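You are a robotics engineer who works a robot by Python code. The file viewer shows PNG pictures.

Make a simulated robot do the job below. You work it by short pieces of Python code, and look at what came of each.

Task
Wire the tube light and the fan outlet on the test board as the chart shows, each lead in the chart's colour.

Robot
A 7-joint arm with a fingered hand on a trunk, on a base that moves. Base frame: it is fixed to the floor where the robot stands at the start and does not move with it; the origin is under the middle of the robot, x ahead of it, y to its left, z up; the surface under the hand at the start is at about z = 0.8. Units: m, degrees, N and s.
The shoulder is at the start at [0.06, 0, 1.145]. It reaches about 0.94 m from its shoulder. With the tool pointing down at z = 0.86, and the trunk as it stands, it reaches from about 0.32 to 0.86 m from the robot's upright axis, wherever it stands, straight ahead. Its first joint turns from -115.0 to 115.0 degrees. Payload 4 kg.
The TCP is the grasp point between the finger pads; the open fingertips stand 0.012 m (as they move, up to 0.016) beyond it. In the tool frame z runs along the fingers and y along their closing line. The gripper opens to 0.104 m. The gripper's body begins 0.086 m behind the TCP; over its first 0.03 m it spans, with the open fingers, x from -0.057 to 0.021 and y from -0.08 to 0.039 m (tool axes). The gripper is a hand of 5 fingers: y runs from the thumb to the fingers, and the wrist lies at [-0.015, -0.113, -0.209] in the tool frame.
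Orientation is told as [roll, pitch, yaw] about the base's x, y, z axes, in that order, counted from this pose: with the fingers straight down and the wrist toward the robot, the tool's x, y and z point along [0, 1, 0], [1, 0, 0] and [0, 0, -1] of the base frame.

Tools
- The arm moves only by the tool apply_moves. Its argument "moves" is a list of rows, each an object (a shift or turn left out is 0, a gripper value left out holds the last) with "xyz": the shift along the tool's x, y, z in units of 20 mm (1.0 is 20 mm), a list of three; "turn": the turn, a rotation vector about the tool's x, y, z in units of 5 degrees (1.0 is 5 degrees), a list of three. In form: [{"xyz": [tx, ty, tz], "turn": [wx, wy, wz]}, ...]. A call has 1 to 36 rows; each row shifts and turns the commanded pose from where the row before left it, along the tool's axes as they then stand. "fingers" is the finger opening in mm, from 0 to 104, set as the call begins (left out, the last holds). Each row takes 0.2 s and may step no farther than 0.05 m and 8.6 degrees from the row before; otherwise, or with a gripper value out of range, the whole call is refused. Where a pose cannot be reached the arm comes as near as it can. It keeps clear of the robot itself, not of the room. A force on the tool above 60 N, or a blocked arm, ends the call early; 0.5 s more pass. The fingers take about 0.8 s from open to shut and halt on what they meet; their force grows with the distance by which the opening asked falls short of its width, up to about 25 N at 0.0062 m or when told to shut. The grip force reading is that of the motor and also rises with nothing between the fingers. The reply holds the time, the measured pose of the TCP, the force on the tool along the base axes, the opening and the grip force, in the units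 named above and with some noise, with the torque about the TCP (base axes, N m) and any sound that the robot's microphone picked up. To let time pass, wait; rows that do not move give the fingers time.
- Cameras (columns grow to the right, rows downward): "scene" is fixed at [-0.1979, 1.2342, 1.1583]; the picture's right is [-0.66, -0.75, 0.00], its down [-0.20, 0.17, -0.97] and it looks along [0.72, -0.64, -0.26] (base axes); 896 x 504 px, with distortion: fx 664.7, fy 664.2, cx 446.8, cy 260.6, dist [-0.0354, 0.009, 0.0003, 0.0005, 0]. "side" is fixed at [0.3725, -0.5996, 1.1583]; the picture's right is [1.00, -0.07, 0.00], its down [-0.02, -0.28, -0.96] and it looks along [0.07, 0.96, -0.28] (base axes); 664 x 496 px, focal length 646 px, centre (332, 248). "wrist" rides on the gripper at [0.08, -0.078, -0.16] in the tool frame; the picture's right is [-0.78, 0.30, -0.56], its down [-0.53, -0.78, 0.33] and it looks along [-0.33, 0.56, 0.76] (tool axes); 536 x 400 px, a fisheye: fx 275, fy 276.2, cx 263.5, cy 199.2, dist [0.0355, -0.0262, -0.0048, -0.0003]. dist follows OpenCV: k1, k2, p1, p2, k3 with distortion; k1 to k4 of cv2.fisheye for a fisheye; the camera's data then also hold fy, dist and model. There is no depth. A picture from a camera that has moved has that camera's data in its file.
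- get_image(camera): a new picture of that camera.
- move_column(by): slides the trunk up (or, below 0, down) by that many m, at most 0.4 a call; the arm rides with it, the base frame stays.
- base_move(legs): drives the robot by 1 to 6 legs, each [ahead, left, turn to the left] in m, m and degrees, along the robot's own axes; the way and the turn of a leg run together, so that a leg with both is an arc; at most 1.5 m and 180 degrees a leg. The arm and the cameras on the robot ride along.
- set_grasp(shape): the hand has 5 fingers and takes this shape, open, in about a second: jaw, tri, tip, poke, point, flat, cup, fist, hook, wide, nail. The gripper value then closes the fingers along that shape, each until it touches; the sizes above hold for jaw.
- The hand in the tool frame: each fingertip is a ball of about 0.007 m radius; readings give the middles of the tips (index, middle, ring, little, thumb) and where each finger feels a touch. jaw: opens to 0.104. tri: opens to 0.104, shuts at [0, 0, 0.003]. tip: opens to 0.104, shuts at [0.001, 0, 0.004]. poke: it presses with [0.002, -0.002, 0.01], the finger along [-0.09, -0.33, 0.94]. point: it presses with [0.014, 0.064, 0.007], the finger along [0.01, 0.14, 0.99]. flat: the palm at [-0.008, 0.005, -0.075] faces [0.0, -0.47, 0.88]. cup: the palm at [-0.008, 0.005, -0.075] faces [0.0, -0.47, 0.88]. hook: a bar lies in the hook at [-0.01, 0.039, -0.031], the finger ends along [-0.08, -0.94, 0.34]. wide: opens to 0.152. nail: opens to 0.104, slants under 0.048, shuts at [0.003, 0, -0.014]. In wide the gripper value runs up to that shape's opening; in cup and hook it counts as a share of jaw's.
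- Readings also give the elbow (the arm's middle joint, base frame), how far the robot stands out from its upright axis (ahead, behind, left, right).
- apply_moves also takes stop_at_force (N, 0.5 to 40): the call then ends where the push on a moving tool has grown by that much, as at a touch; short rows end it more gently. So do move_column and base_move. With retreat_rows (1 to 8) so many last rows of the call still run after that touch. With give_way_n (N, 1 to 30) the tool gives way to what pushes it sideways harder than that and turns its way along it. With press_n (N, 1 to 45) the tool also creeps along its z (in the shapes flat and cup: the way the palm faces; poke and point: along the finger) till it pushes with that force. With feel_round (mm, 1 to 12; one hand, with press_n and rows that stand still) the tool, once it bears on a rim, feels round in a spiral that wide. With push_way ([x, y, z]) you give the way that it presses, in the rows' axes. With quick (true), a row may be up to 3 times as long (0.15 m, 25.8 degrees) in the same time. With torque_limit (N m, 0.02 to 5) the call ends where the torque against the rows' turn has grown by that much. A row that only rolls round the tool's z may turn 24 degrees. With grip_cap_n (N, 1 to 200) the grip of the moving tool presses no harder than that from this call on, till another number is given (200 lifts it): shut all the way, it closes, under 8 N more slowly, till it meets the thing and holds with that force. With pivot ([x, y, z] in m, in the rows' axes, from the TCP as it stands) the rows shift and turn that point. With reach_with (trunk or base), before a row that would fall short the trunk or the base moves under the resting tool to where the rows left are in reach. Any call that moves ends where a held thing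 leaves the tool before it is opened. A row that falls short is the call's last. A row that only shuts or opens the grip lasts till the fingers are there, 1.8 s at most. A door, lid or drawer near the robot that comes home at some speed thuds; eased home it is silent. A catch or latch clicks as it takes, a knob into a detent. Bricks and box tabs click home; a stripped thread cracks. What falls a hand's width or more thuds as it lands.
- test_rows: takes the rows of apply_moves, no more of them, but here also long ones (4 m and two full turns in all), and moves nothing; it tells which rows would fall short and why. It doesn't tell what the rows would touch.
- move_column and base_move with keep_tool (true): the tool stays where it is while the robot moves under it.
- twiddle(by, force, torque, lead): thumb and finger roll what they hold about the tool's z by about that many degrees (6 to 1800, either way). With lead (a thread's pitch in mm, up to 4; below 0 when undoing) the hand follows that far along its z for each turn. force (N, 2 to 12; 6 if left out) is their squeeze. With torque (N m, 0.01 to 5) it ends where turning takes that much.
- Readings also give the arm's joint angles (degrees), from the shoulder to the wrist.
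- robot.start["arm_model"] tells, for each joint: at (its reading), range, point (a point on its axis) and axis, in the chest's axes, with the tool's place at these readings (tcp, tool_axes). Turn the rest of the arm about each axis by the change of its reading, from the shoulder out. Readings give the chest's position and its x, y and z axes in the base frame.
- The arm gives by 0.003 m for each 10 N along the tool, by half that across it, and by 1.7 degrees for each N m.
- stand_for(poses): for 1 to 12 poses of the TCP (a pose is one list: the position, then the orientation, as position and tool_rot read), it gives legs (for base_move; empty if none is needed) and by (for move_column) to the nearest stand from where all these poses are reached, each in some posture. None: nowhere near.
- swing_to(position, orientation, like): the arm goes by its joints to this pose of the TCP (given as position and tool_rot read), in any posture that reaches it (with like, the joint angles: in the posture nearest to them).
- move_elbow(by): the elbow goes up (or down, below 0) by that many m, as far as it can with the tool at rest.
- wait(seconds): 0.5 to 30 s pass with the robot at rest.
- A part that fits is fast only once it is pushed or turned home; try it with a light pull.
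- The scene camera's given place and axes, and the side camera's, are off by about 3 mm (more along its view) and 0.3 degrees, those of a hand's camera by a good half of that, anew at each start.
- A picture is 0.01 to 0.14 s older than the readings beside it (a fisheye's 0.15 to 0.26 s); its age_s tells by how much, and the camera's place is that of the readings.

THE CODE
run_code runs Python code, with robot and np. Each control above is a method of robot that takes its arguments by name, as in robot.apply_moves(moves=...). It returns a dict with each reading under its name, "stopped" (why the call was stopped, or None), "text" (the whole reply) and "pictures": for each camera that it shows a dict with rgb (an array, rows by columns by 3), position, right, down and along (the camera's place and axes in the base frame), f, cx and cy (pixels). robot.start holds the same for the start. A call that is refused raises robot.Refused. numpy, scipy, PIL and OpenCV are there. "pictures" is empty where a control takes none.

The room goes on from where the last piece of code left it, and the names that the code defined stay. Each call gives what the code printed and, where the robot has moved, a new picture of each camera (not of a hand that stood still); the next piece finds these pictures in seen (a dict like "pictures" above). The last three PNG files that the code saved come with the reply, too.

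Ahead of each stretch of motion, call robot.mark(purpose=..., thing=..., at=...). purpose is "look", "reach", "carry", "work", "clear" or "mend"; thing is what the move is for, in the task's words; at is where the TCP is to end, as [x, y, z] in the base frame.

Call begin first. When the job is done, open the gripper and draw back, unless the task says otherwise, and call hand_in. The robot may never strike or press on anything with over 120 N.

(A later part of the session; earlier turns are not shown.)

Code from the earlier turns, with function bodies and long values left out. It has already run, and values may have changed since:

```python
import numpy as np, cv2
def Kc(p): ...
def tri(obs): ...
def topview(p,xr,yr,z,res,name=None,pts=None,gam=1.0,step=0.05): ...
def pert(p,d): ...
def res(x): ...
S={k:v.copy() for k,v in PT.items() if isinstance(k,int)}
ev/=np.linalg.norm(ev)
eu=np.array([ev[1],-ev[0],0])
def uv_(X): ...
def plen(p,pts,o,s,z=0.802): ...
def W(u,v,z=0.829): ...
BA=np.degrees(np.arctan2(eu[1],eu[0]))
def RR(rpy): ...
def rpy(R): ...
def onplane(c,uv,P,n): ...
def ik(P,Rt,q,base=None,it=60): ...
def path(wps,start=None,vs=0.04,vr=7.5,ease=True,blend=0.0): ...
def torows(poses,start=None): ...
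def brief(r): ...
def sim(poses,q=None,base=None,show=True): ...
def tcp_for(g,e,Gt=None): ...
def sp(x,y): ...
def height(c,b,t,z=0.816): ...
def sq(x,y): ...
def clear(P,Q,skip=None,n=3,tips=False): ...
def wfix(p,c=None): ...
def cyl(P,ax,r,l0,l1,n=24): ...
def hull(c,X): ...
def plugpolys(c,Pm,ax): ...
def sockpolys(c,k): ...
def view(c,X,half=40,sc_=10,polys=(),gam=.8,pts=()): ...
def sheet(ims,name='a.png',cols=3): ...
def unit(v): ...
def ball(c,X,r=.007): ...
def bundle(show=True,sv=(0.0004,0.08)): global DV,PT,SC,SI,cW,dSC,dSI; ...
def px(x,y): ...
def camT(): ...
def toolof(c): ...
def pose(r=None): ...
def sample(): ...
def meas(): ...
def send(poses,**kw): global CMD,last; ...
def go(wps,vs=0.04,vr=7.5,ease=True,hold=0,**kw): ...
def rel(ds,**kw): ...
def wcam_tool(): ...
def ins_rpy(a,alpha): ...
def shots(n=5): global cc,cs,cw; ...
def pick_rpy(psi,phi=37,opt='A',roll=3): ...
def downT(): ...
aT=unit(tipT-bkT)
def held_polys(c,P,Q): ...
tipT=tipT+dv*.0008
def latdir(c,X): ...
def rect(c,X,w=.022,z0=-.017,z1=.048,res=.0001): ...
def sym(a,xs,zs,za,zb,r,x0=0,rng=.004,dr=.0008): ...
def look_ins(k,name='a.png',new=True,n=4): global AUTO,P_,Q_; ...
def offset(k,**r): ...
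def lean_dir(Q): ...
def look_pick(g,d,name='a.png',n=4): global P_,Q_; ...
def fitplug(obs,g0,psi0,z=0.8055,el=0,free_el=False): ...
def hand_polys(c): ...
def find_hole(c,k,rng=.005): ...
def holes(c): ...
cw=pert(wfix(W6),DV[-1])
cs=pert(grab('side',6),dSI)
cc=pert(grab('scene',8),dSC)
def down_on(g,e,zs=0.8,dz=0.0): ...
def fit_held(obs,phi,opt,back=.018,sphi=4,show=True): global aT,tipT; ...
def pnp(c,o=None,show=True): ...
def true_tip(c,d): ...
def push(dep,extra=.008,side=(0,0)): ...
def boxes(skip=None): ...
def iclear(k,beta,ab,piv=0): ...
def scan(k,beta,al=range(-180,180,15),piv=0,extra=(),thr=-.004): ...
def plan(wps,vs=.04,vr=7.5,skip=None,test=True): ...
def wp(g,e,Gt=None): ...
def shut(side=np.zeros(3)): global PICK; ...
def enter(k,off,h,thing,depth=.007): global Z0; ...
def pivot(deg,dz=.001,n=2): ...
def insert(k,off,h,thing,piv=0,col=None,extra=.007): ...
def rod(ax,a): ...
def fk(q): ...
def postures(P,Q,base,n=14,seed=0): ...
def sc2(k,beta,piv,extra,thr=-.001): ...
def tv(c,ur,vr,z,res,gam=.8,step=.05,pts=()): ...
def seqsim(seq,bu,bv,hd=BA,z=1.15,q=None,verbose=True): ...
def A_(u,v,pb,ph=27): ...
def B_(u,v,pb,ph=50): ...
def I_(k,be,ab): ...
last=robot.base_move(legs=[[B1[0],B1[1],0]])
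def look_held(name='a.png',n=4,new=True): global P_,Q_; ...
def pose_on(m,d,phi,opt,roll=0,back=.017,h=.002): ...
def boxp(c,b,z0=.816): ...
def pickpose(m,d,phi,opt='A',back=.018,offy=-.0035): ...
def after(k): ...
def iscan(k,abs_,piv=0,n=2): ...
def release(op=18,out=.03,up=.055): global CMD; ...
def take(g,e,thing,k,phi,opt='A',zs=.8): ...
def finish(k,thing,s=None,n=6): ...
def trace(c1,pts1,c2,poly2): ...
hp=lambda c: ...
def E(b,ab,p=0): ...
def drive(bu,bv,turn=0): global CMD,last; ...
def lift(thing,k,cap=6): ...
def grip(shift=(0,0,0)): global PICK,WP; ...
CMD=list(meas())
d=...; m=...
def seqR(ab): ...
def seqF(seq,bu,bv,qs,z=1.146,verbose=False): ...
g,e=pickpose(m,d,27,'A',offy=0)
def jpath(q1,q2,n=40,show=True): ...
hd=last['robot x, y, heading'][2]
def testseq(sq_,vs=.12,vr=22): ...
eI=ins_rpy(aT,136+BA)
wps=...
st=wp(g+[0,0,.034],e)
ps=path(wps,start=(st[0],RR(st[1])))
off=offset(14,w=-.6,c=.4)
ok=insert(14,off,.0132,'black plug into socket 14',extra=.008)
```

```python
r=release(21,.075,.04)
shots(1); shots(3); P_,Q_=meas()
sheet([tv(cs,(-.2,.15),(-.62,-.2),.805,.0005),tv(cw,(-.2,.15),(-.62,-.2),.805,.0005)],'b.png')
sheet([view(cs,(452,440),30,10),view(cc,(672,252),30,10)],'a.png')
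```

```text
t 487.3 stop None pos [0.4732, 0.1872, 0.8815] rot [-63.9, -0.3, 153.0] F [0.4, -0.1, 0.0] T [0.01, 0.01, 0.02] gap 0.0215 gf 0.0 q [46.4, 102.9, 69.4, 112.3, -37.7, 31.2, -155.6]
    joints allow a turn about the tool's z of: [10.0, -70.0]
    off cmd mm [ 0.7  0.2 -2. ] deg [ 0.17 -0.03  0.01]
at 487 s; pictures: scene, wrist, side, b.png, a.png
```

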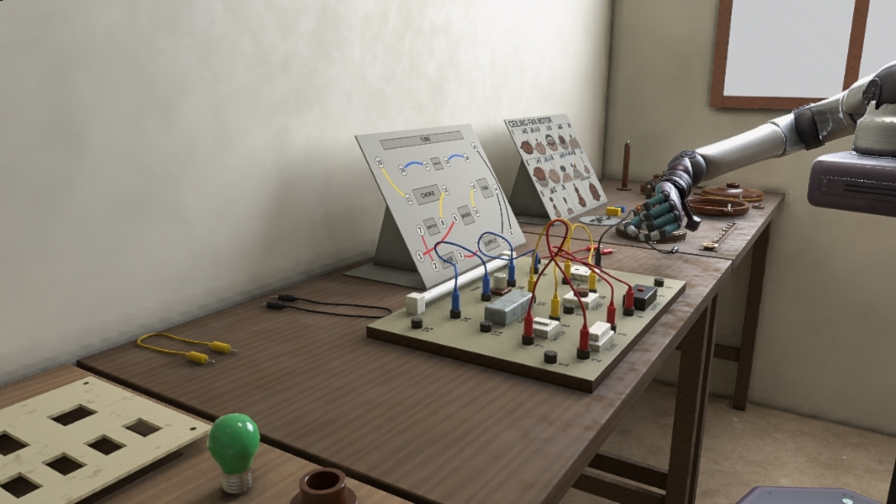

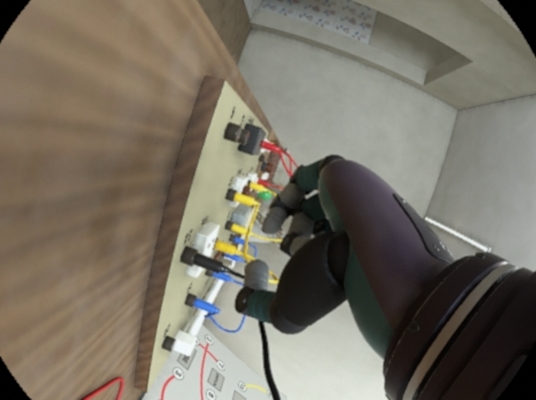

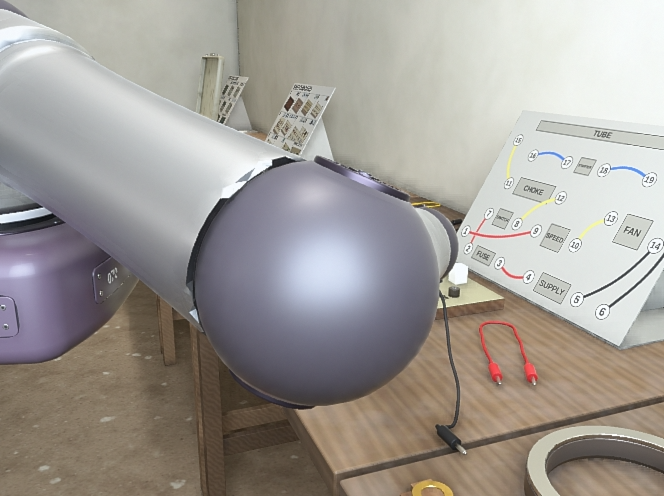

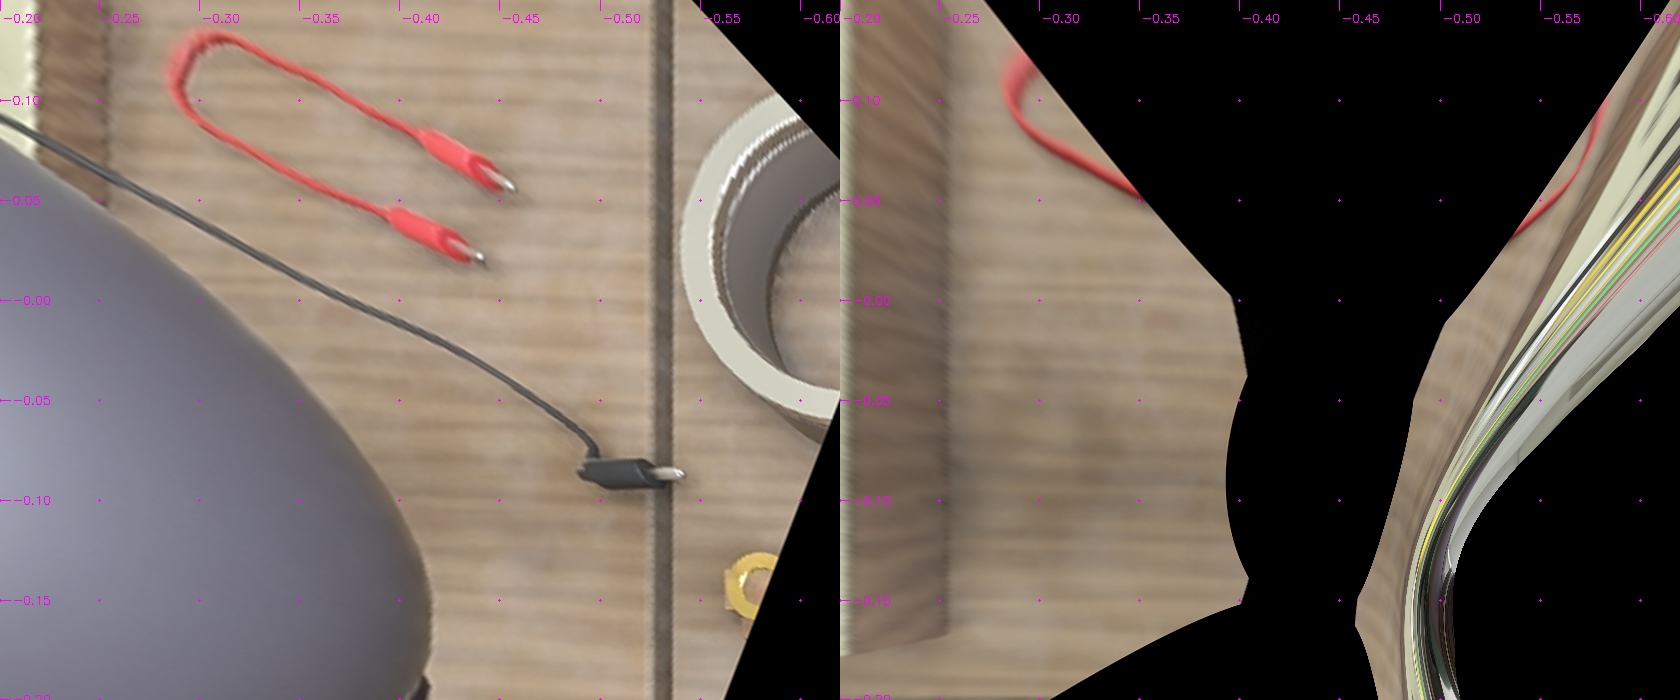

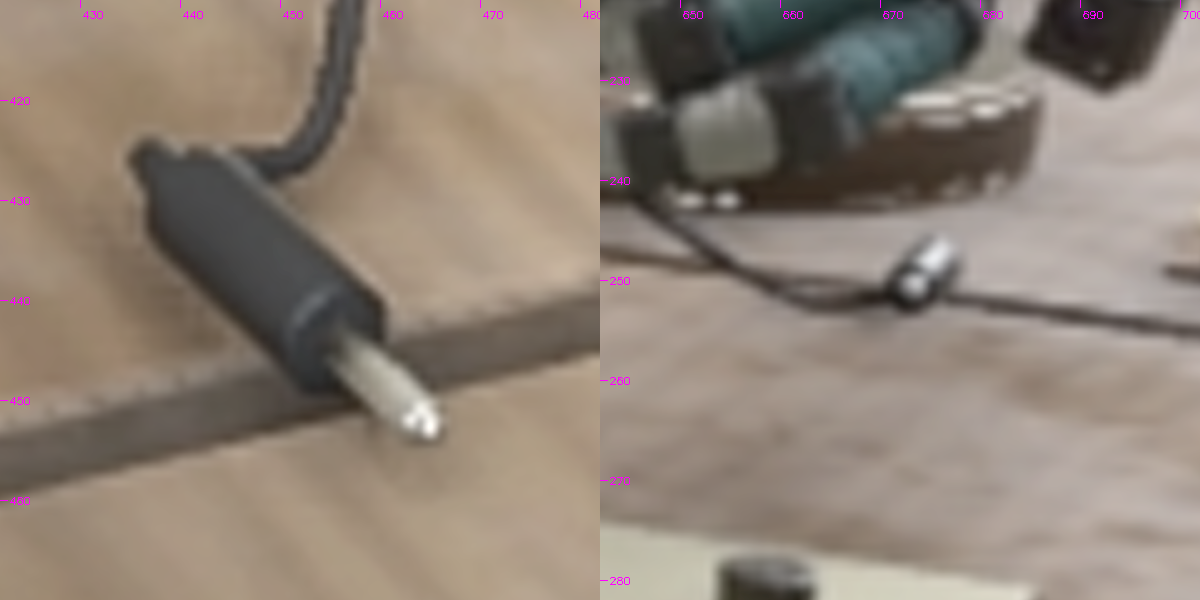

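```python
m,d,psi=fitplug([(cs,'t',(464,451.5)),(cs,'f',(455.5,444.2)),(cs,'b',(441.6,431)),(cc,'m',(674.4,249.2))],W(-.086,-.512,0),-75)
g,e=pickpose(m,d,27,'A',offy=0); e[2]%=360; print(g,e)
wps=[wp(W(-.095,-.32,.95),E(-45,142)),wp(W(-.10,-.44,.95),E(-5,162)),wp(g+[0,0,.075],[22,0,e[2]-3]),wp(g+[0,0,.034],e)]
ok=plan(wps,vr=8)
if ok:
    robot.mark(purpose='reach',thing='black lead, second plug',at=list(tcp_for(g,e)))
    go(wps,vr=8,fingers=20); shots(1); look_pick(m,d)
```

```text
mid [ 0.5235 -0.0667  0.8051] [-0.0868 -0.5122] psi -73.6 el -0.8 res [ 0.6  2.1 -0.  -0.9 -0.1 -2.4  1.6 -0.5 -1.1 -1.5]
[ 0.5221 -0.0619  0.8081] [27, 0, np.float64(196.35368311823203)]
sim q [  43.   74.   75.  108.  -28.   61. -136.] err 0.0001 margin 21 elbow [ 0.39 -0.33  1.24] wrist [ 0.55 -0.04  1.13]
sim q [  27.   65.   63.   94.  -37.   90. -133.] err 0.0000 margin 25 elbow [ 0.43 -0.25  1.29] wrist [0.61 0.01 1.14]
sim q [  11.   75.   46.   88.  -56.   92. -129.] err 0.0000 margin 21 elbow [ 0.48 -0.16  1.24] wrist [0.6  0.07 1.01]
15 rows; clearance (0.035, 'ttip', 'table')
every row is in reach
t 490.8 stop None pos [0.5198, -0.0657, 0.8279] rot [27.0, 0.0, -163.7] F [0.0, -0.3, 0.2] T [-0.02, -0.02, 0.0] gap 0.0215 gf 0.1 q [10.8, 74.3, 45.8, 88.0, -56.4, 92.0, -128.2]
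    joints allow a turn about the tool's z of: [360.0, -70.0]
    off cmd mm [-1.2 -0.2 -0.2] deg [-0.06 -0.05 -0.13]
at 491 s; pictures: scene, wrist, side, a.png
```

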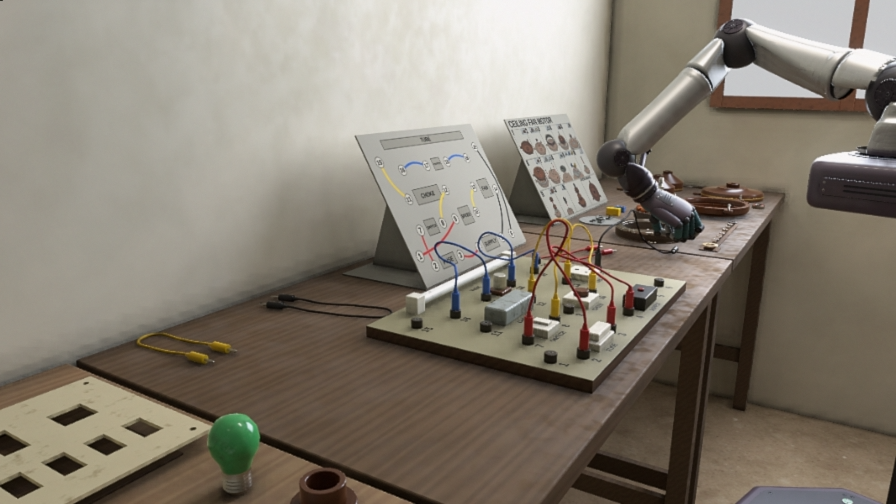

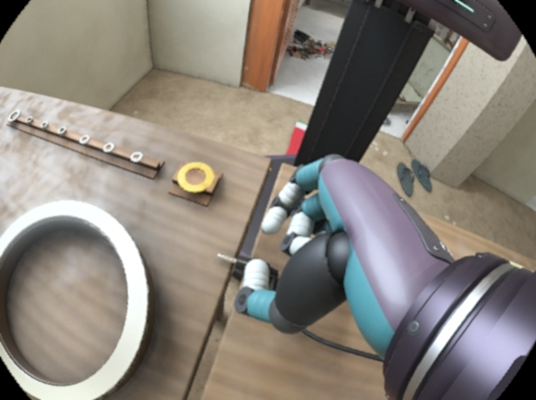

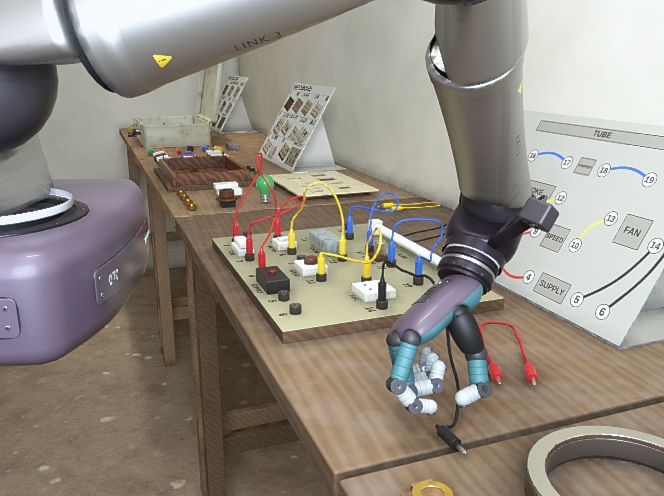

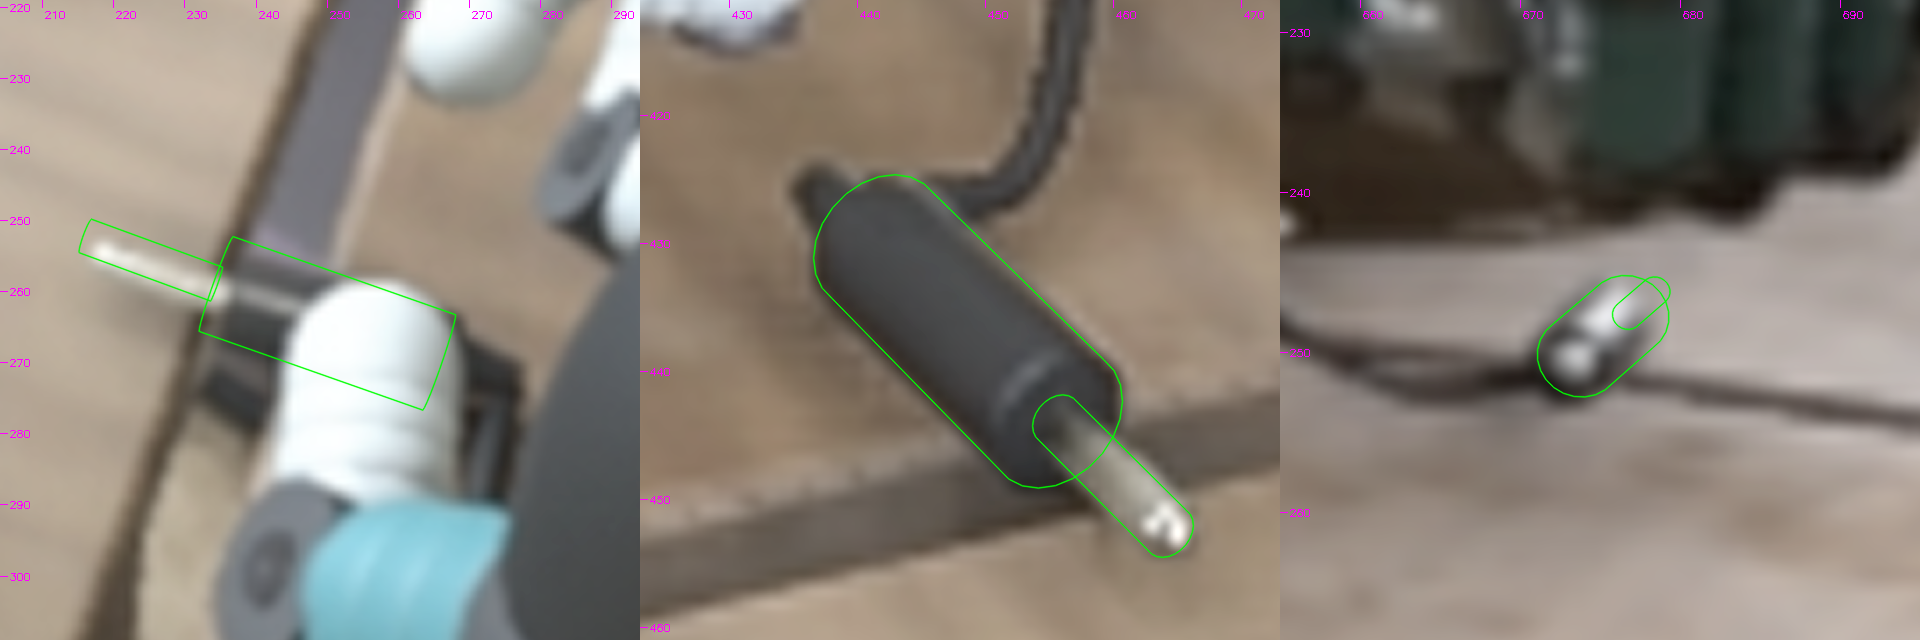

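```python
m,d,psi=fitplug([(cs,'t',(464,451.5)),(cs,'f',(455.5,444.2)),(cs,'b',(441.6,431)),(cw,'t',(217.3,253.5)),(cw,'f',(235.8,260.2))],m,psi)
m=m-d*.0005
g,e=pickpose(m,d,27,'A',offy=0); e[2]%=360; print(g,e)
fit_held([],26.5,'A',back=.018,sphi=1,show=False); eI=ins_rpy(aT,155+BA); print(eI)
wps=[wp(W(-.10,-.44,.98),E(25,172)),wp(W(-.14,-.25,1.08),E(10,160)),wp(W(-.155,-.15,1.0),E(-25,156)),wp(S[5]+[0,0,.04]-ev*.006-eu*.006,[eI[0]+4,eI[1],eI[2]],tipT),wp(S[5]+[0,0,.010],eI,tipT)]
def pick_and_go(g,e,wps,k,thing,zs=.8,cap=18,**kw):
    down_on(g,e,zs)
    if np.linalg.norm(last['wrist_force'])>3.5: print('TOUCH'); return False
    grip()
    if last['finger_gap']<.004: print('EMPTY'); return False
    lift(thing,k,cap=cap)
    if last['finger_gap']<.003: print('LOST'); return False
    go(wps,**kw); shots(1); return True
if plan(wps,skip=5):
    if pick_and_go(g,e,wps,5,'black lead, second plug'): look_ins(5,n=2)
```

```text
mid [ 0.5235 -0.066   0.8048] [-0.0865 -0.5115] psi -73.2 el -0.7 res [ 0.6  1.8 -0.2 -1.3 -0.6 -2.7 -0.8 -0.5 -0.8 -0.6 -1.7 -1.2]
[ 0.5219 -0.0608  0.8078] [27, 0, np.float64(196.78964315609886)]
[-63.5    0.   171.81]
sim q [   6.   54.   65.   90.  -24.  101. -109.] err 0.0000 margin 13 elbow [ 0.43 -0.13  1.35] wrist [0.55 0.18 1.23]
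sim q [  11.   66.   76.  108.  -22.   47. -118.] err 0.0000 margin 16 elbow [ 0.46 -0.16  1.29] wrist [0.45 0.17 1.17]
sim q [  24.  104.   69.  109.  -38.   30. -156.] err 0.0001 margin 16 elbow [ 0.46 -0.24  1.06] wrist [0.45 0.1  0.97]
22 rows; clearance (0.0327, 'itip-idxDIP0', 'supply')
every row is in reach
t 492.3 stop None pos [0.521, -0.0622, 0.7956] rot [27.1, 0.1, -163.4] F [-0.4, -0.2, -0.4] T [-0.01, -0.01, -0.01] gap 0.0215 gf 0.1 q [8.9, 78.1, 43.6, 85.6, -58.1, 89.8, -128.2]
    joints allow a turn about the tool's z of: [110.0, -70.0]
    off cmd mm [-0.6  1.9  0.8] deg [-0.08 -0.16 -0.19]
t 493.2 stop None pos [0.5214, -0.0622, 0.7943] rot [27.1, 0.1, -163.4] F [-0.9, 0.1, 3.4] T [0.02, 0.03, 0.03] gap 0.0216 gf 0.0 q [8.9, 78.3, 43.5, 85.4, -58.2, 89.8, -128.3]
    mean force: [0.16, -0.1, 1.27]
    touch: [[-0.0031, 0.0206, -0.0081], -, -, -, [-0.0023, -0.0209, -0.0083]]
    joints allow a turn about the tool's z of: [110.0, -70.0]
t 494.8 stop None pos [0.5216, -0.0622, 0.7939] rot [27.1, 0.1, -163.4] F [1.3, -0.4, 2.1] T [0.04, 0.04, 0.03] gap 0.0078 gf 3.9 q [8.8, 78.3, 43.5, 85.3, -58.2, 89.8, -128.3]
    mean force: [0.26, 0.29, 2.45]
    touch: [[0.001, 0.0066, -0.0117], -, -, -, [0.0024, -0.007, -0.0143]]
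    joints allow a turn about the tool's z of: [360.0, -70.0]
G at pick [ 0.5225 -0.0587  0.8075] [0.0044, 0.0104, -0.0137] [0.0028, -0.0134, -0.0164]
t 495.9 stop None pos [0.5193, -0.0616, 0.812] rot [27.0, 0.1, -163.4] F [-0.3, 0.1, -0.1] T [0.02, -0.01, -0.03] gap 0.0072 gf 3.0 q [9.4, 76.0, 44.3, 87.1, -57.0, 90.6, -128.3]
    touch: [[0.0026, 0.003, -0.0133], -, -, -, [0.0024, -0.0075, -0.0134]]
    joints allow a turn about the tool's z of: [360.0, -70.0]
    off cmd mm [-1.6  0.1 -0.6] deg [0.13 0.09 0.03]
t 497.0 stop None pos [0.5219, -0.0647, 0.8275] rot [27.0, 0.1, -163.4] F [-0.3, -0.5, -0.7] T [0.01, 0.03, 0.01] gap 0.0065 gf 8.3 q [9.9, 74.0, 45.0, 87.9, -56.0, 91.6, -128.7]
    touch: [[0.0032, 0.0041, -0.0134], -, -, -, [0.0016, -0.0074, -0.014]]
    joints allow a turn about the tool's z of: [360.0, -70.0]
    off cmd mm [ 1.4 -2.7 -0.8] deg [0.01 0.   0.03]
t 501.9 stop None pos [0.363, 0.2984, 0.8687] rot [-63.6, -0.2, 172.1] F [0.4, 0.2, -0.2] T [0.03, 0.02, -0.01] gap 0.005 gf 8.1 q [23.6, 103.6, 69.2, 109.3, -37.0, 30.2, -156.2]
    touch: [[0.0042, 0.004, -0.0136], -, -, -, [0.0035, -0.0068, -0.0131]]
    joints allow a turn about the tool's z of: [10.0, -70.0]
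    off cmd mm [-2.1  0.7  0.6] deg [0.15 0.16 0.23]
w socket 0.2  body -1.2 (pred -1.8)  pin -4.3 (pred -1.9) l [0.96 0.27]
s socket -0.3  body -1.1 (pred -2.1)  pin -1.5 (pred -2.1) l [1.   0.01]
c socket -2.5  body 0.9 (pred 1.4)  pin 1.2 (pred 1.4) l [-0.86 -0.51]
pred tip-socket mm [-2.2  0.8 10.6] axis [-0.003  0.003 -1.   ]
at 502 s; pictures: scene, wrist, side, a.png
```

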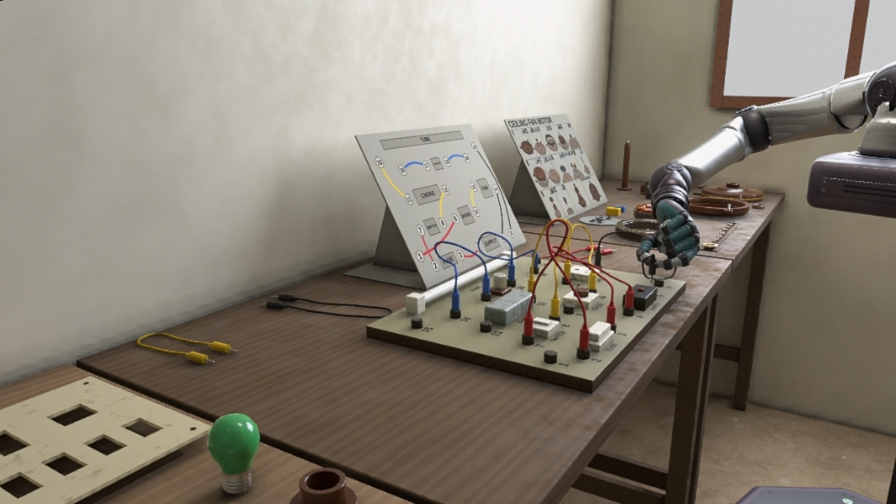

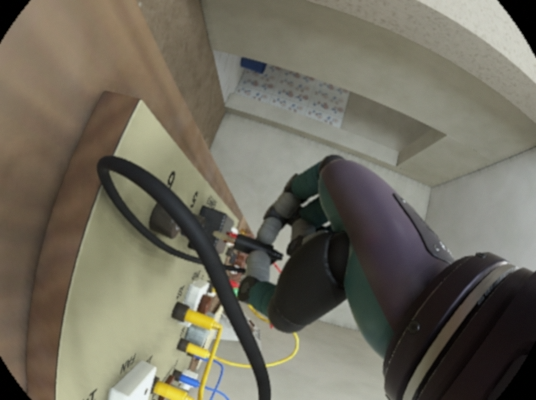

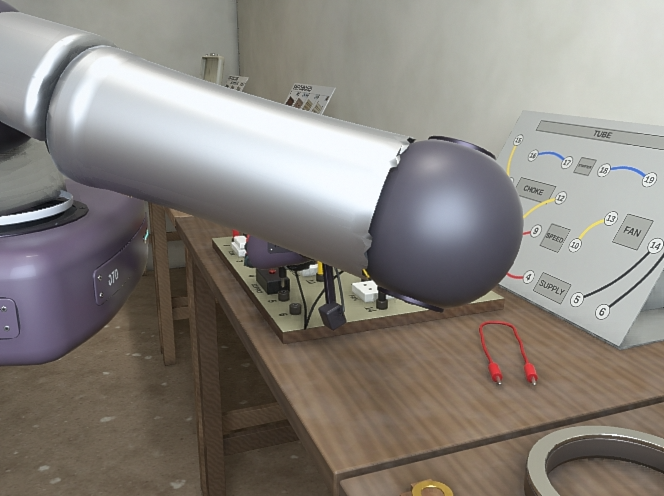

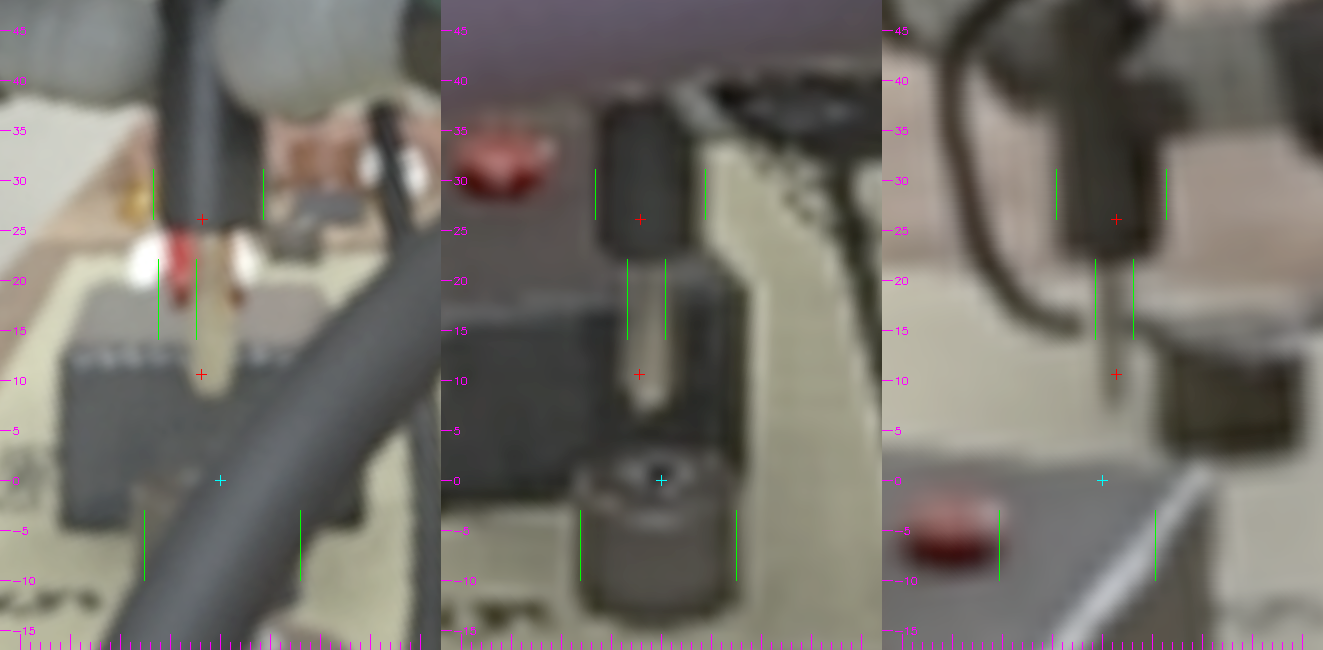

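```python
off=offset(5,w=-.3,s=-1.2,c=.7)
ok=insert(5,off,.0085,'black plug into socket 5',extra=.008)
after(5)
```

```text
offset mm [-0.94  1.3 ] resid [-0.26  0.18 -0.25  0.18  0.08]
t 503.9 stop None pos [0.3652, 0.2967, 0.8545] rot [-63.5, -0.1, 172.1] F [0.7, 0.0, 2.6] T [-0.03, 0.01, -0.02] gap 0.0049 gf 12.8 q [24.6, 107.3, 69.2, 108.0, -41.5, 31.8, -155.0]
    touch: [[0.0019, 0.0041, -0.0097], -, -, -, [0.0036, -0.0073, -0.0105]]
    joints allow a turn about the tool's z of: [10.0, -70.0]
    off cmd mm [-1.  -0.4  1. ] deg [-0.04  0.02  0.16]
depth mm 6.3
t 506.3 stop None pos [0.3655, 0.2959, 0.8433] rot [-63.6, -0.2, 172.0] F [0.5, 0.5, 14.7] T [-0.12, 0.06, 0.03] gap 0.004 gf 25.1 q [24.7, 108.9, 68.5, 106.7, -41.9, 32.1, -156.4]
    touch: [[0.0019, 0.0043, -0.0087], -, -, -, [0.0007, -0.0067, -0.0103]]
    joints allow a turn about the tool's z of: [0.0, -120.0]
    heard: snap
    off cmd mm [-0.9 -0.7  5.5] deg [0.07 0.09 0.11]
depth mm 17.9
SNAP
: 0.004
grasp_force: 25.1
shape: nail
fingertips: [[0.0031, 0.0092, -0.0126], [-0.0082, -0.0024, -0.0587], [-0.0243, -0.0046, -0.0659], [-0.0369, -0.0044, -0.071], [-0.0008, -0.0104, -0.0167]]
touch: [[0.0019, 0.0043, -0.0087], -, -, -, [0.0007, -0.0067, -0.0103]]
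at 506 s; pictures: scene, wrist, side, a.png
```

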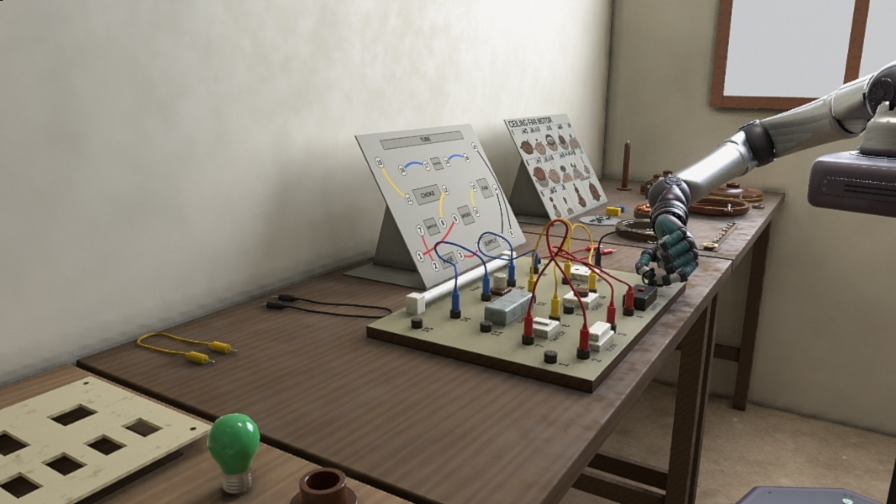

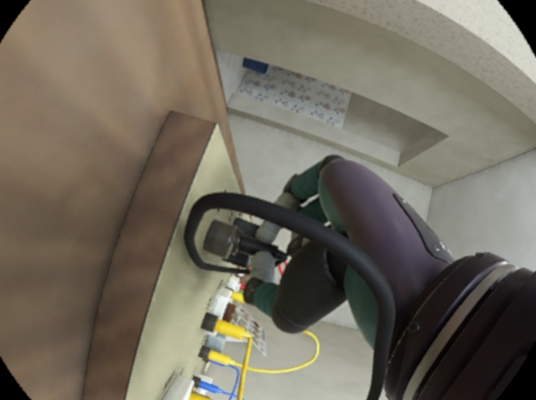

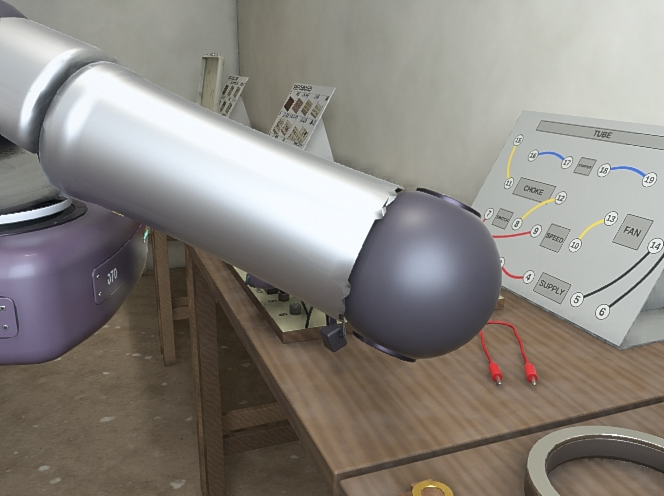

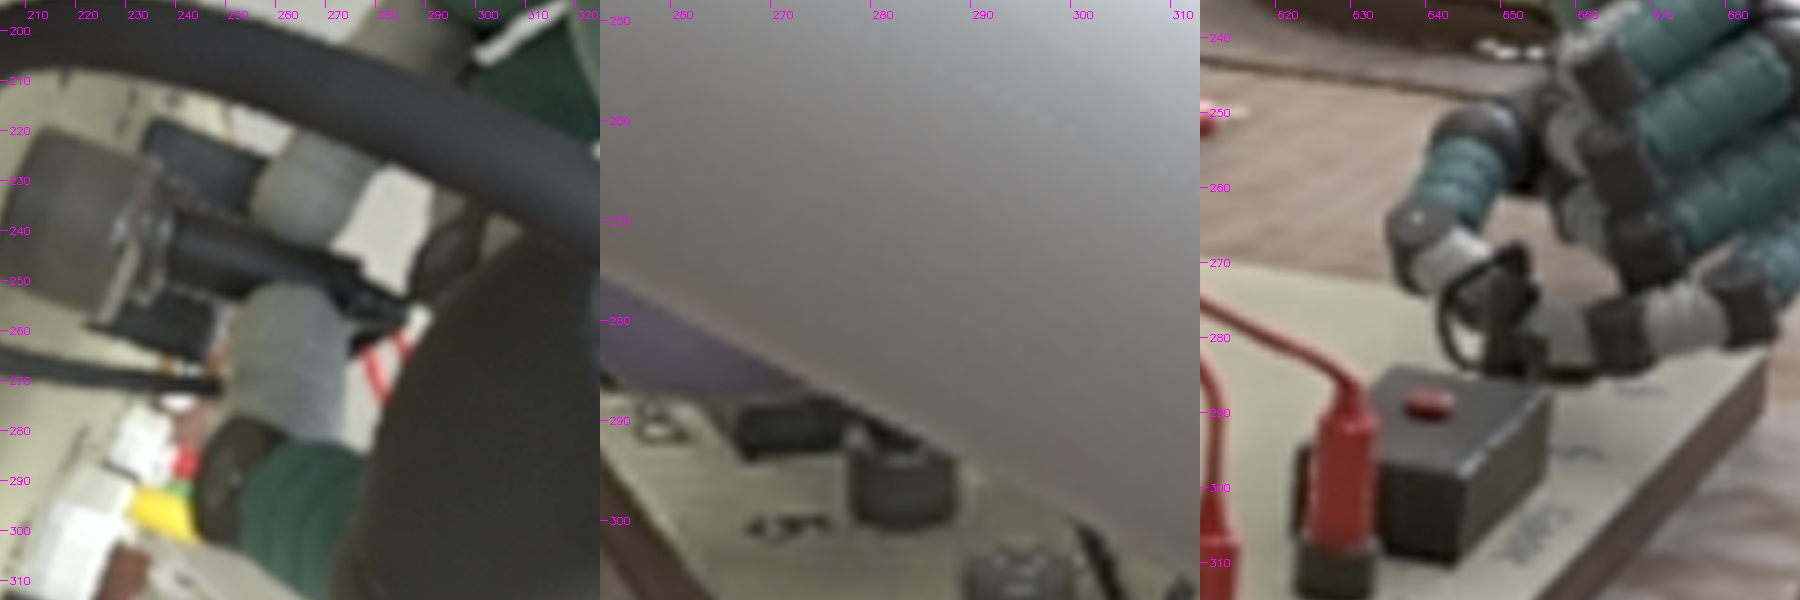

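```python
r=release(21,.025,.09)
shots(1); shots(3); P_,Q_=meas()
for k in (1,9,11,15):
    for be in (-63,-70,40):
        print(k,be,sc2(k,be,0,[1] if k==9 else []))
```

```text
t 508.1 stop None pos [0.3597, 0.2699, 0.9299] rot [-63.4, -0.1, 172.0] F [-0.1, 0.1, 0.9] T [-0.02, -0.02, 0.01] gap 0.0221 gf 0.1 q [29.3, 98.1, 74.7, 116.9, -38.3, 32.5, -147.9]
    joints allow a turn about the tool's z of: [20.0, -150.0]
    off cmd mm [-2.5 -1.9  0.2] deg [-0.12  0.02  0.11]
1 -63 -130:-1 -50:6 -40:14 -30:19 -20:19 -10:19 0:19 10:19 20:12 30:6 40:1 120:3 130:8 140:7 150:7 160:5
1 -70 -50:2 -40:2 -30:2 -20:2 -10:2 0:2 10:7 20:13 30:7 40:1 120:4
1 40 -180:16 -170:13 -160:12 -150:8 -140:3 -20:0 -10:5 0:-0 60:1 70:7 80:8 90:8 100:3 110:1 120:4 130:8 140:12 150:15 160:19 170:18
9 -63 -170:4 -160:2 -150:-0 10:1 140:4 150:6
9 -70 
9 40 -170:0 -160:8 -150:7 -100:-0 -90:2 30:1 40:2
11 -63 -20:3 -10:6 0:9 10:6 20:4 30:1
11 -70 -20:2 -10:2 0:2 10:2 20:2 30:0
11 40 -180:8 -170:6 -160:3 -150:-0 150:-1 160:3 170:6
15 -63 -140:3 -130:3 -120:7 -110:4 -100:1 -90:-0 -20:4 -10:9 0:13 10:16 20:19 30:19 40:19 50:10 60:0
15 -70 -140:2 -130:2 -120:1 -110:-1 -20:2 -10:2 0:2 10:2 20:2 30:2 40:2
15 40 -180:12 -170:12 -160:11 -150:8 -140:8 -130:8 -120:8 -110:8 -100:7 -90:5 -80:8 -70:3 80:7 90:6 100:1 160:2 170:8
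at 508 s; pictures: scene, wrist, side
```

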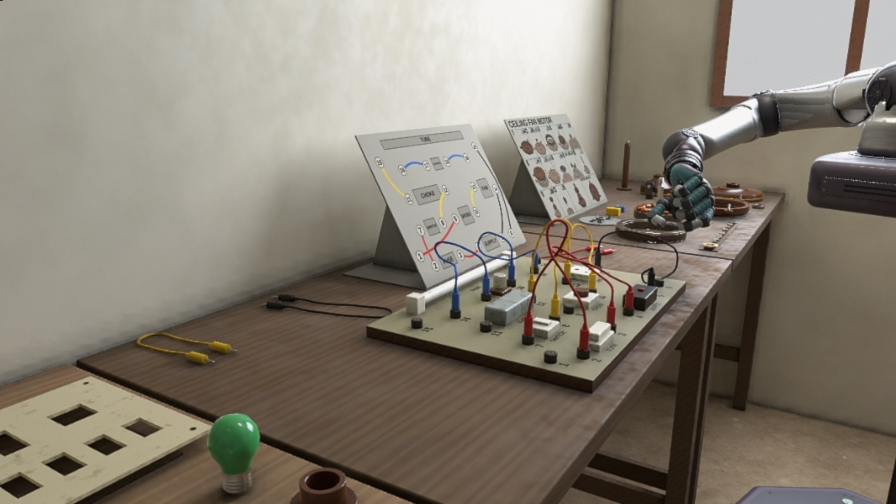

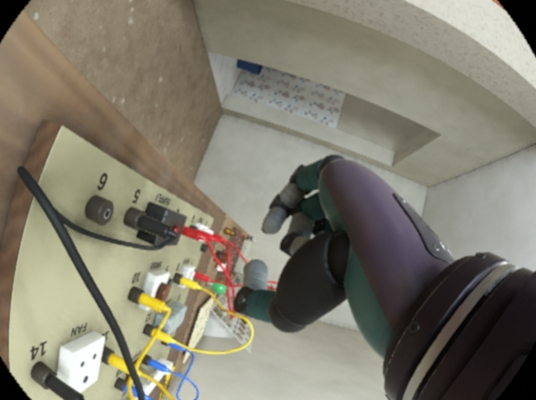

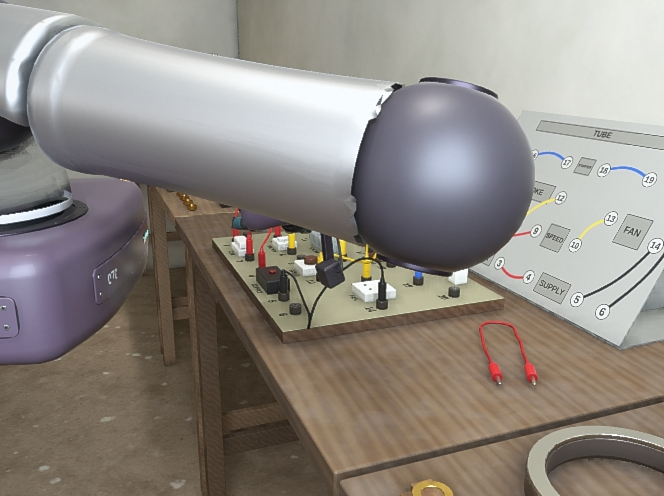

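```python
m,d,psi=fitplug([(cs,'t',(498.7,383.0)),(cs,'f',(497.3,377.3)),(cs,'b',(493.0,366.0)),(cc,'m',(605.5,250.8))],W(.038,-.406,0),-99)
sheet([view(cs,m,30,10,plugpolys(cs,m,d)),view(cc,m,20,15,plugpolys(cc,m,d))],'a.png')
g,e=pickpose(m,d,27,'A',offy=.0077); e[2]%=360; print(g,e)
qa=np.array(last['joint angles'])
sq_=[('pick',g,e),('up',W(.04,-.37,1.13),E(15,120)),('cross',W(.05,-.1,1.30),E(10,70)),('cross2',W(.03,.25,1.30),E(10,20)),('lay',W(-.1,.45,1.11),E(10,10)),('1',)+I_(1,-63,15),('pick2',W(-.1,.37,.8085),E(27,0)),('over',W(-.09,.17,1.06),E(10,70)),('over2',W(-.10,0,.97),E(-40,135)),('9',)+I_(9,-63,147)]
for bu,bv in ((-.515,-.415),(-.515,-.25),(-.515,-.15),(-.515,-.05)):
    seqsim(sq_,bu,bv,hd=hd,q=qa,verbose=(bv==-.25))
```

```text
mid [0.611  0.0625 0.805 ] [ 0.0344 -0.4138] psi -99.2 el 0.2 res [ 0.8 -0.1 -0.7 -1.8  1.  -0.2  2.2  0.4 -1.3  0.4]
[0.6042 0.0687 0.808 ] [27, 0, np.float64(170.75247503810846)]
(-0.515, -0.415, 1.15) pick m10 | up m8 | cross m11 | cross2 m0 ERR0.602 | lay m0 ERR0.783 | 1 m0 ERR0.765 | pick2 m0 ERR0.650 | over m0 ERR0.259 | over2 m52 | 9 m37
pick [   4.   92.   40.   36.  -47.  106. -140.] margin 9 err 0.000 elbow [-0.13 -0.39] 1.14
up [  11.   59.   36.   41.   -5.  115. -114.] margin 0 err 0.021 elbow [-0.19 -0.4 ] 1.33
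cross [ -2.  33.  37.  55.  16.  82. -51.] margin 0 err 0.002 elbow [-0.27 -0.32] 1.44
cross2 [-60.  46.  11.  28. -19.  69.  33.] margin 26 err 0.000 elbow [-0.28 -0.09] 1.39
lay [-85.  83.   2.   2. -28.  79.  60.] margin 0 err 0.116 elbow [-0.33  0.06] 1.2
1 [-92.  91. -16.  32. -48.  88.  50.] margin 0 err 0.085 elbow [-0.37  0.07] 1.15
pick2 [-93.  80. -24.  58. -38.  13. 123.] margin 19 err 0.000 elbow [-0.38  0.07] 1.21
over [-13.  60.  74.  88. -52.  39.   7.] margin 20 err 0.000 elbow [-0.16 -0.29] 1.33
over2 [ 24.  90.  87. 115. -66.  39. -87.] margin 37 err 0.000 elbow [-0.19 -0.49] 1.15
9 [  26.  122.   85.   98.  -64.   44. -140.] margin 32 err 0.000 elbow [-0.24 -0.47] 0.96
(-0.515, -0.15, 1.15) pick m5 | up m0 ERR0.137 | cross m0 ERR0.090 | cross2 m30 | lay m32 | 1 m20 | pick2 m7 | over m7 | over2 m16 | 9 m8
(-0.515, -0.05, 1.15) pick m0 ERR0.119 | up m0 ERR0.203 | cross m0 ERR0.186 | cross2 m24 | lay m39 | 1 m30 | pick2 m0 | over m0 | over2 m0 | 9 m0
at 508 s; pictures: a.png
```

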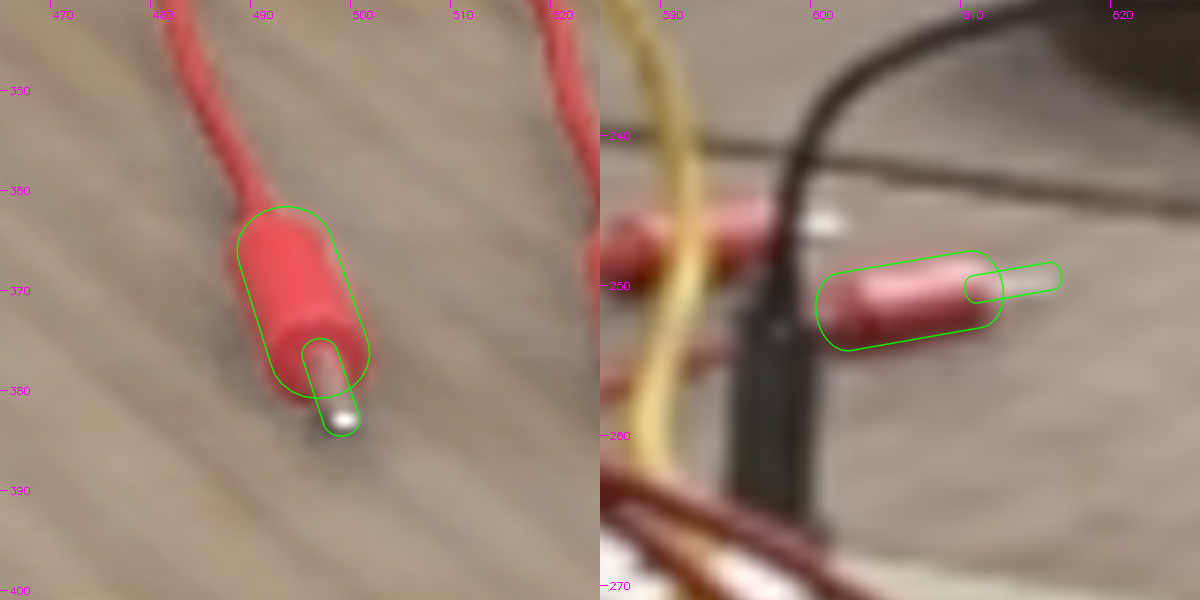

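```python
sq_=[('hov',g+[0,0,.034],e),('pick',g,e),('up0',W(.03,-.39,.95),E(22,130)),('up',W(.04,-.36,1.13),E(15,85)),('cross',W(.05,-.15,1.29),E(10,55)),('cross2',W(.03,.2,1.29),E(10,25)),('lay',W(-.05,.39,1.10),E(10,15)),('1',)+I_(1,-63,15),('pick2',W(-.05,.36,.8085),E(27,-10)),('over',W(-.09,.17,1.06),E(10,70)),('over2',W(-.10,0,.97),E(-40,135)),('9',)+I_(9,-63,147)]
for bu,bv in ((-.505,-.2),(-.505,-.16)):
    seqsim(sq_,bu,bv,hd=hd,q=qa)
```

```text
hov [  10.   87.   41.   40.  -49.  108. -142.] margin 7 err 0.000 elbow [-0.14 -0.37] 1.17
pick [   9.   92.   40.   36.  -50.  106. -144.] margin 8 err 0.000 elbow [-0.13 -0.36] 1.14
up0 [  18.   78.   49.   43.  -34.  113. -123.] margin 2 err 0.000 elbow [-0.16 -0.41] 1.22
up [ 32.  59.  57.  53.  -9. 100. -84.] margin 2 err 0.000 elbow [-0.25 -0.44] 1.33
cross [ 27.  32.  62.  68.   4.  74. -43.] margin 18 err 0.000 elbow [-0.31 -0.34] 1.45
cross2 [-34.  32.  38.  59. -27.  58.  30.] margin 42 err 0.000 elbow [-0.27 -0.16] 1.45
lay [-67.  52.  21.  54. -48.  50.  70.] margin 45 err 0.000 elbow [-0.27 -0.01] 1.37
1 [-86.  81.   2.  54. -66.  87.  64.] margin 26 err 0.000 elbow [-0.33  0.11] 1.21
pick2 [-83.  75. -10.  65. -73.  22. 152.] margin 20 err 0.000 elbow [-0.32  0.09] 1.24
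over [ -27.   33.   33.   97. -159.  -29.  133.] margin 2 err 0.000 elbow [-0.26 -0.18] 1.44
over2 [  23.   55.   61.  119. -164.  -25.   23.] margin 0 err 0.000 elbow [-0.23 -0.4 ] 1.35
9 [  20.   86.   53.  102. -164.  -32.  -19.] margin 0 err 0.000 elbow [-0.17 -0.42] 1.17
hov [  12.   89.   40.   35.  -52.  109. -148.] margin 6 err 0.000 elbow [-0.14 -0.34] 1.16
pick [  10.   93.   40.   31.  -53.  108. -149.] margin 7 err 0.000 elbow [-0.14 -0.33] 1.13
up0 [  17.   79.   43.   36.  -33.  115. -130.] margin 0 err 0.002 elbow [-0.16 -0.37] 1.22
up [ 30.  59.  49.  46.  -5. 105. -90.] margin 0 err 0.003 elbow [-0.24 -0.39] 1.33
cross [ 27.  30.  54.  66.  10.  78. -50.] margin 14 err 0.000 elbow [-0.32 -0.3 ] 1.45
cross2 [-29.  27.  36.  65. -21.  55.  25.] margin 39 err 0.000 elbow [-0.3  -0.14] 1.46
lay [-64.  45.  18.  65. -46.  45.  71.] margin 45 err 0.000 elbow [-0.28  0.01] 1.4
1 [-86.  76.  -1.  66. -65.  82.  69.] margin 26 err 0.000 elbow [-0.33  0.14] 1.24
pick2 [-89.  74. -22.  75. -78.  13. 166.] margin 6 err 0.000 elbow [-0.35  0.14] 1.25
over [-99.  61. -83. 101. -79. -85.  94.] margin 0 err 0.000 elbow [-0.41  0.13] 1.32
over2 [ -76.   70.  -74.  120.  -75. -113.  -24.] margin 2 err 0.000 elbow [-0.28  0.11] 1.27
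9 [ -59.   84.  -51.  102.  -62. -115.  -52.] margin 0 err 0.000 elbow [-0.19  0.06] 1.19
at 508 s; pictures: none, as the robot has not moved
```

```python
gh=g-RR(e)[:,1]*.0065
wps=[wp(W(-.12,-.23,.99),E(-45,150)),wp(W(-.03,-.37,.97),E(0,152)),wp(gh+[0,0,.075],[22,0,e[2]]),wp(gh+[0,0,.04],e)]
ok=plan(wps,vr=8)
def drive(bu,bv,turn=0,**kw):
    global last,CMD,hd
    x,y,h=last['robot x, y, heading']; t=W(bu,bv,0)[:2]-[x,y]; c,s=np.cos(np.radians(h)),np.sin(np.radians(h))
    last=robot.base_move(legs=[[float(c*t[0]+s*t[1]),float(-s*t[0]+c*t[1]),turn]],**kw); brief(last); CMD=list(meas())
    x,y,hd=last['robot x, y, heading']; print('base',uv_(np.array([x,y,0])),hd)
if ok:
    robot.mark(purpose='reach',thing='red lead, first plug',at=list(tcp_for(g,e)))
    go(wps,vr=8,fingers=18)
    drive(-.508,-.2,keep_tool=True)
    shots(1); look_pick(m,d)
```

```text
sim q [  32.   71.   79.  106.  -26.   60. -126.] err 0.0000 margin 28 elbow [ 0.43 -0.27  1.26] wrist [0.54 0.05 1.17]
sim q [   9.   72.   60.   68.  -32.   97. -120.] err 0.0000 margin 18 elbow [ 0.47 -0.15  1.26] wrist [0.69 0.1  1.14]
sim q [  -8.   88.   48.   39.  -41.  109. -123.] err 0.0001 margin 6 elbow [ 0.49 -0.05  1.15] wrist [0.74 0.15 1.01]
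14 rows; clearance (0.0409, 'ttip', 'table')
every row is in reach
t 511.3 stop None pos [0.6099, 0.0655, 0.836] rot [26.8, -0.1, 170.9] F [-0.3, -0.4, 0.3] T [-0.01, 0.01, 0.02] gap 0.0178 gf 0.1 q [-8.0, 87.6, 47.0, 40.1, -40.1, 108.6, -123.0]
    joints allow a turn about the tool's z of: [320.0, -40.0]
    off cmd mm [ 1.  -0.   1.4] deg [0.19 0.08 0.22]
t 516.3 stop None pos [0.6086, 0.0694, 0.8353] rot [26.6, -0.1, 171.2] F [0.3, 0.7, 0.2] T [0.0, 0.02, 0.01] gap 0.0178 gf 0.0 q [9.1, 85.8, 40.7, 39.2, -48.3, 109.4, -143.4]
base [-0.5097 -0.2009] 0.9
at 516 s; pictures: scene, wrist, side, a.png
```

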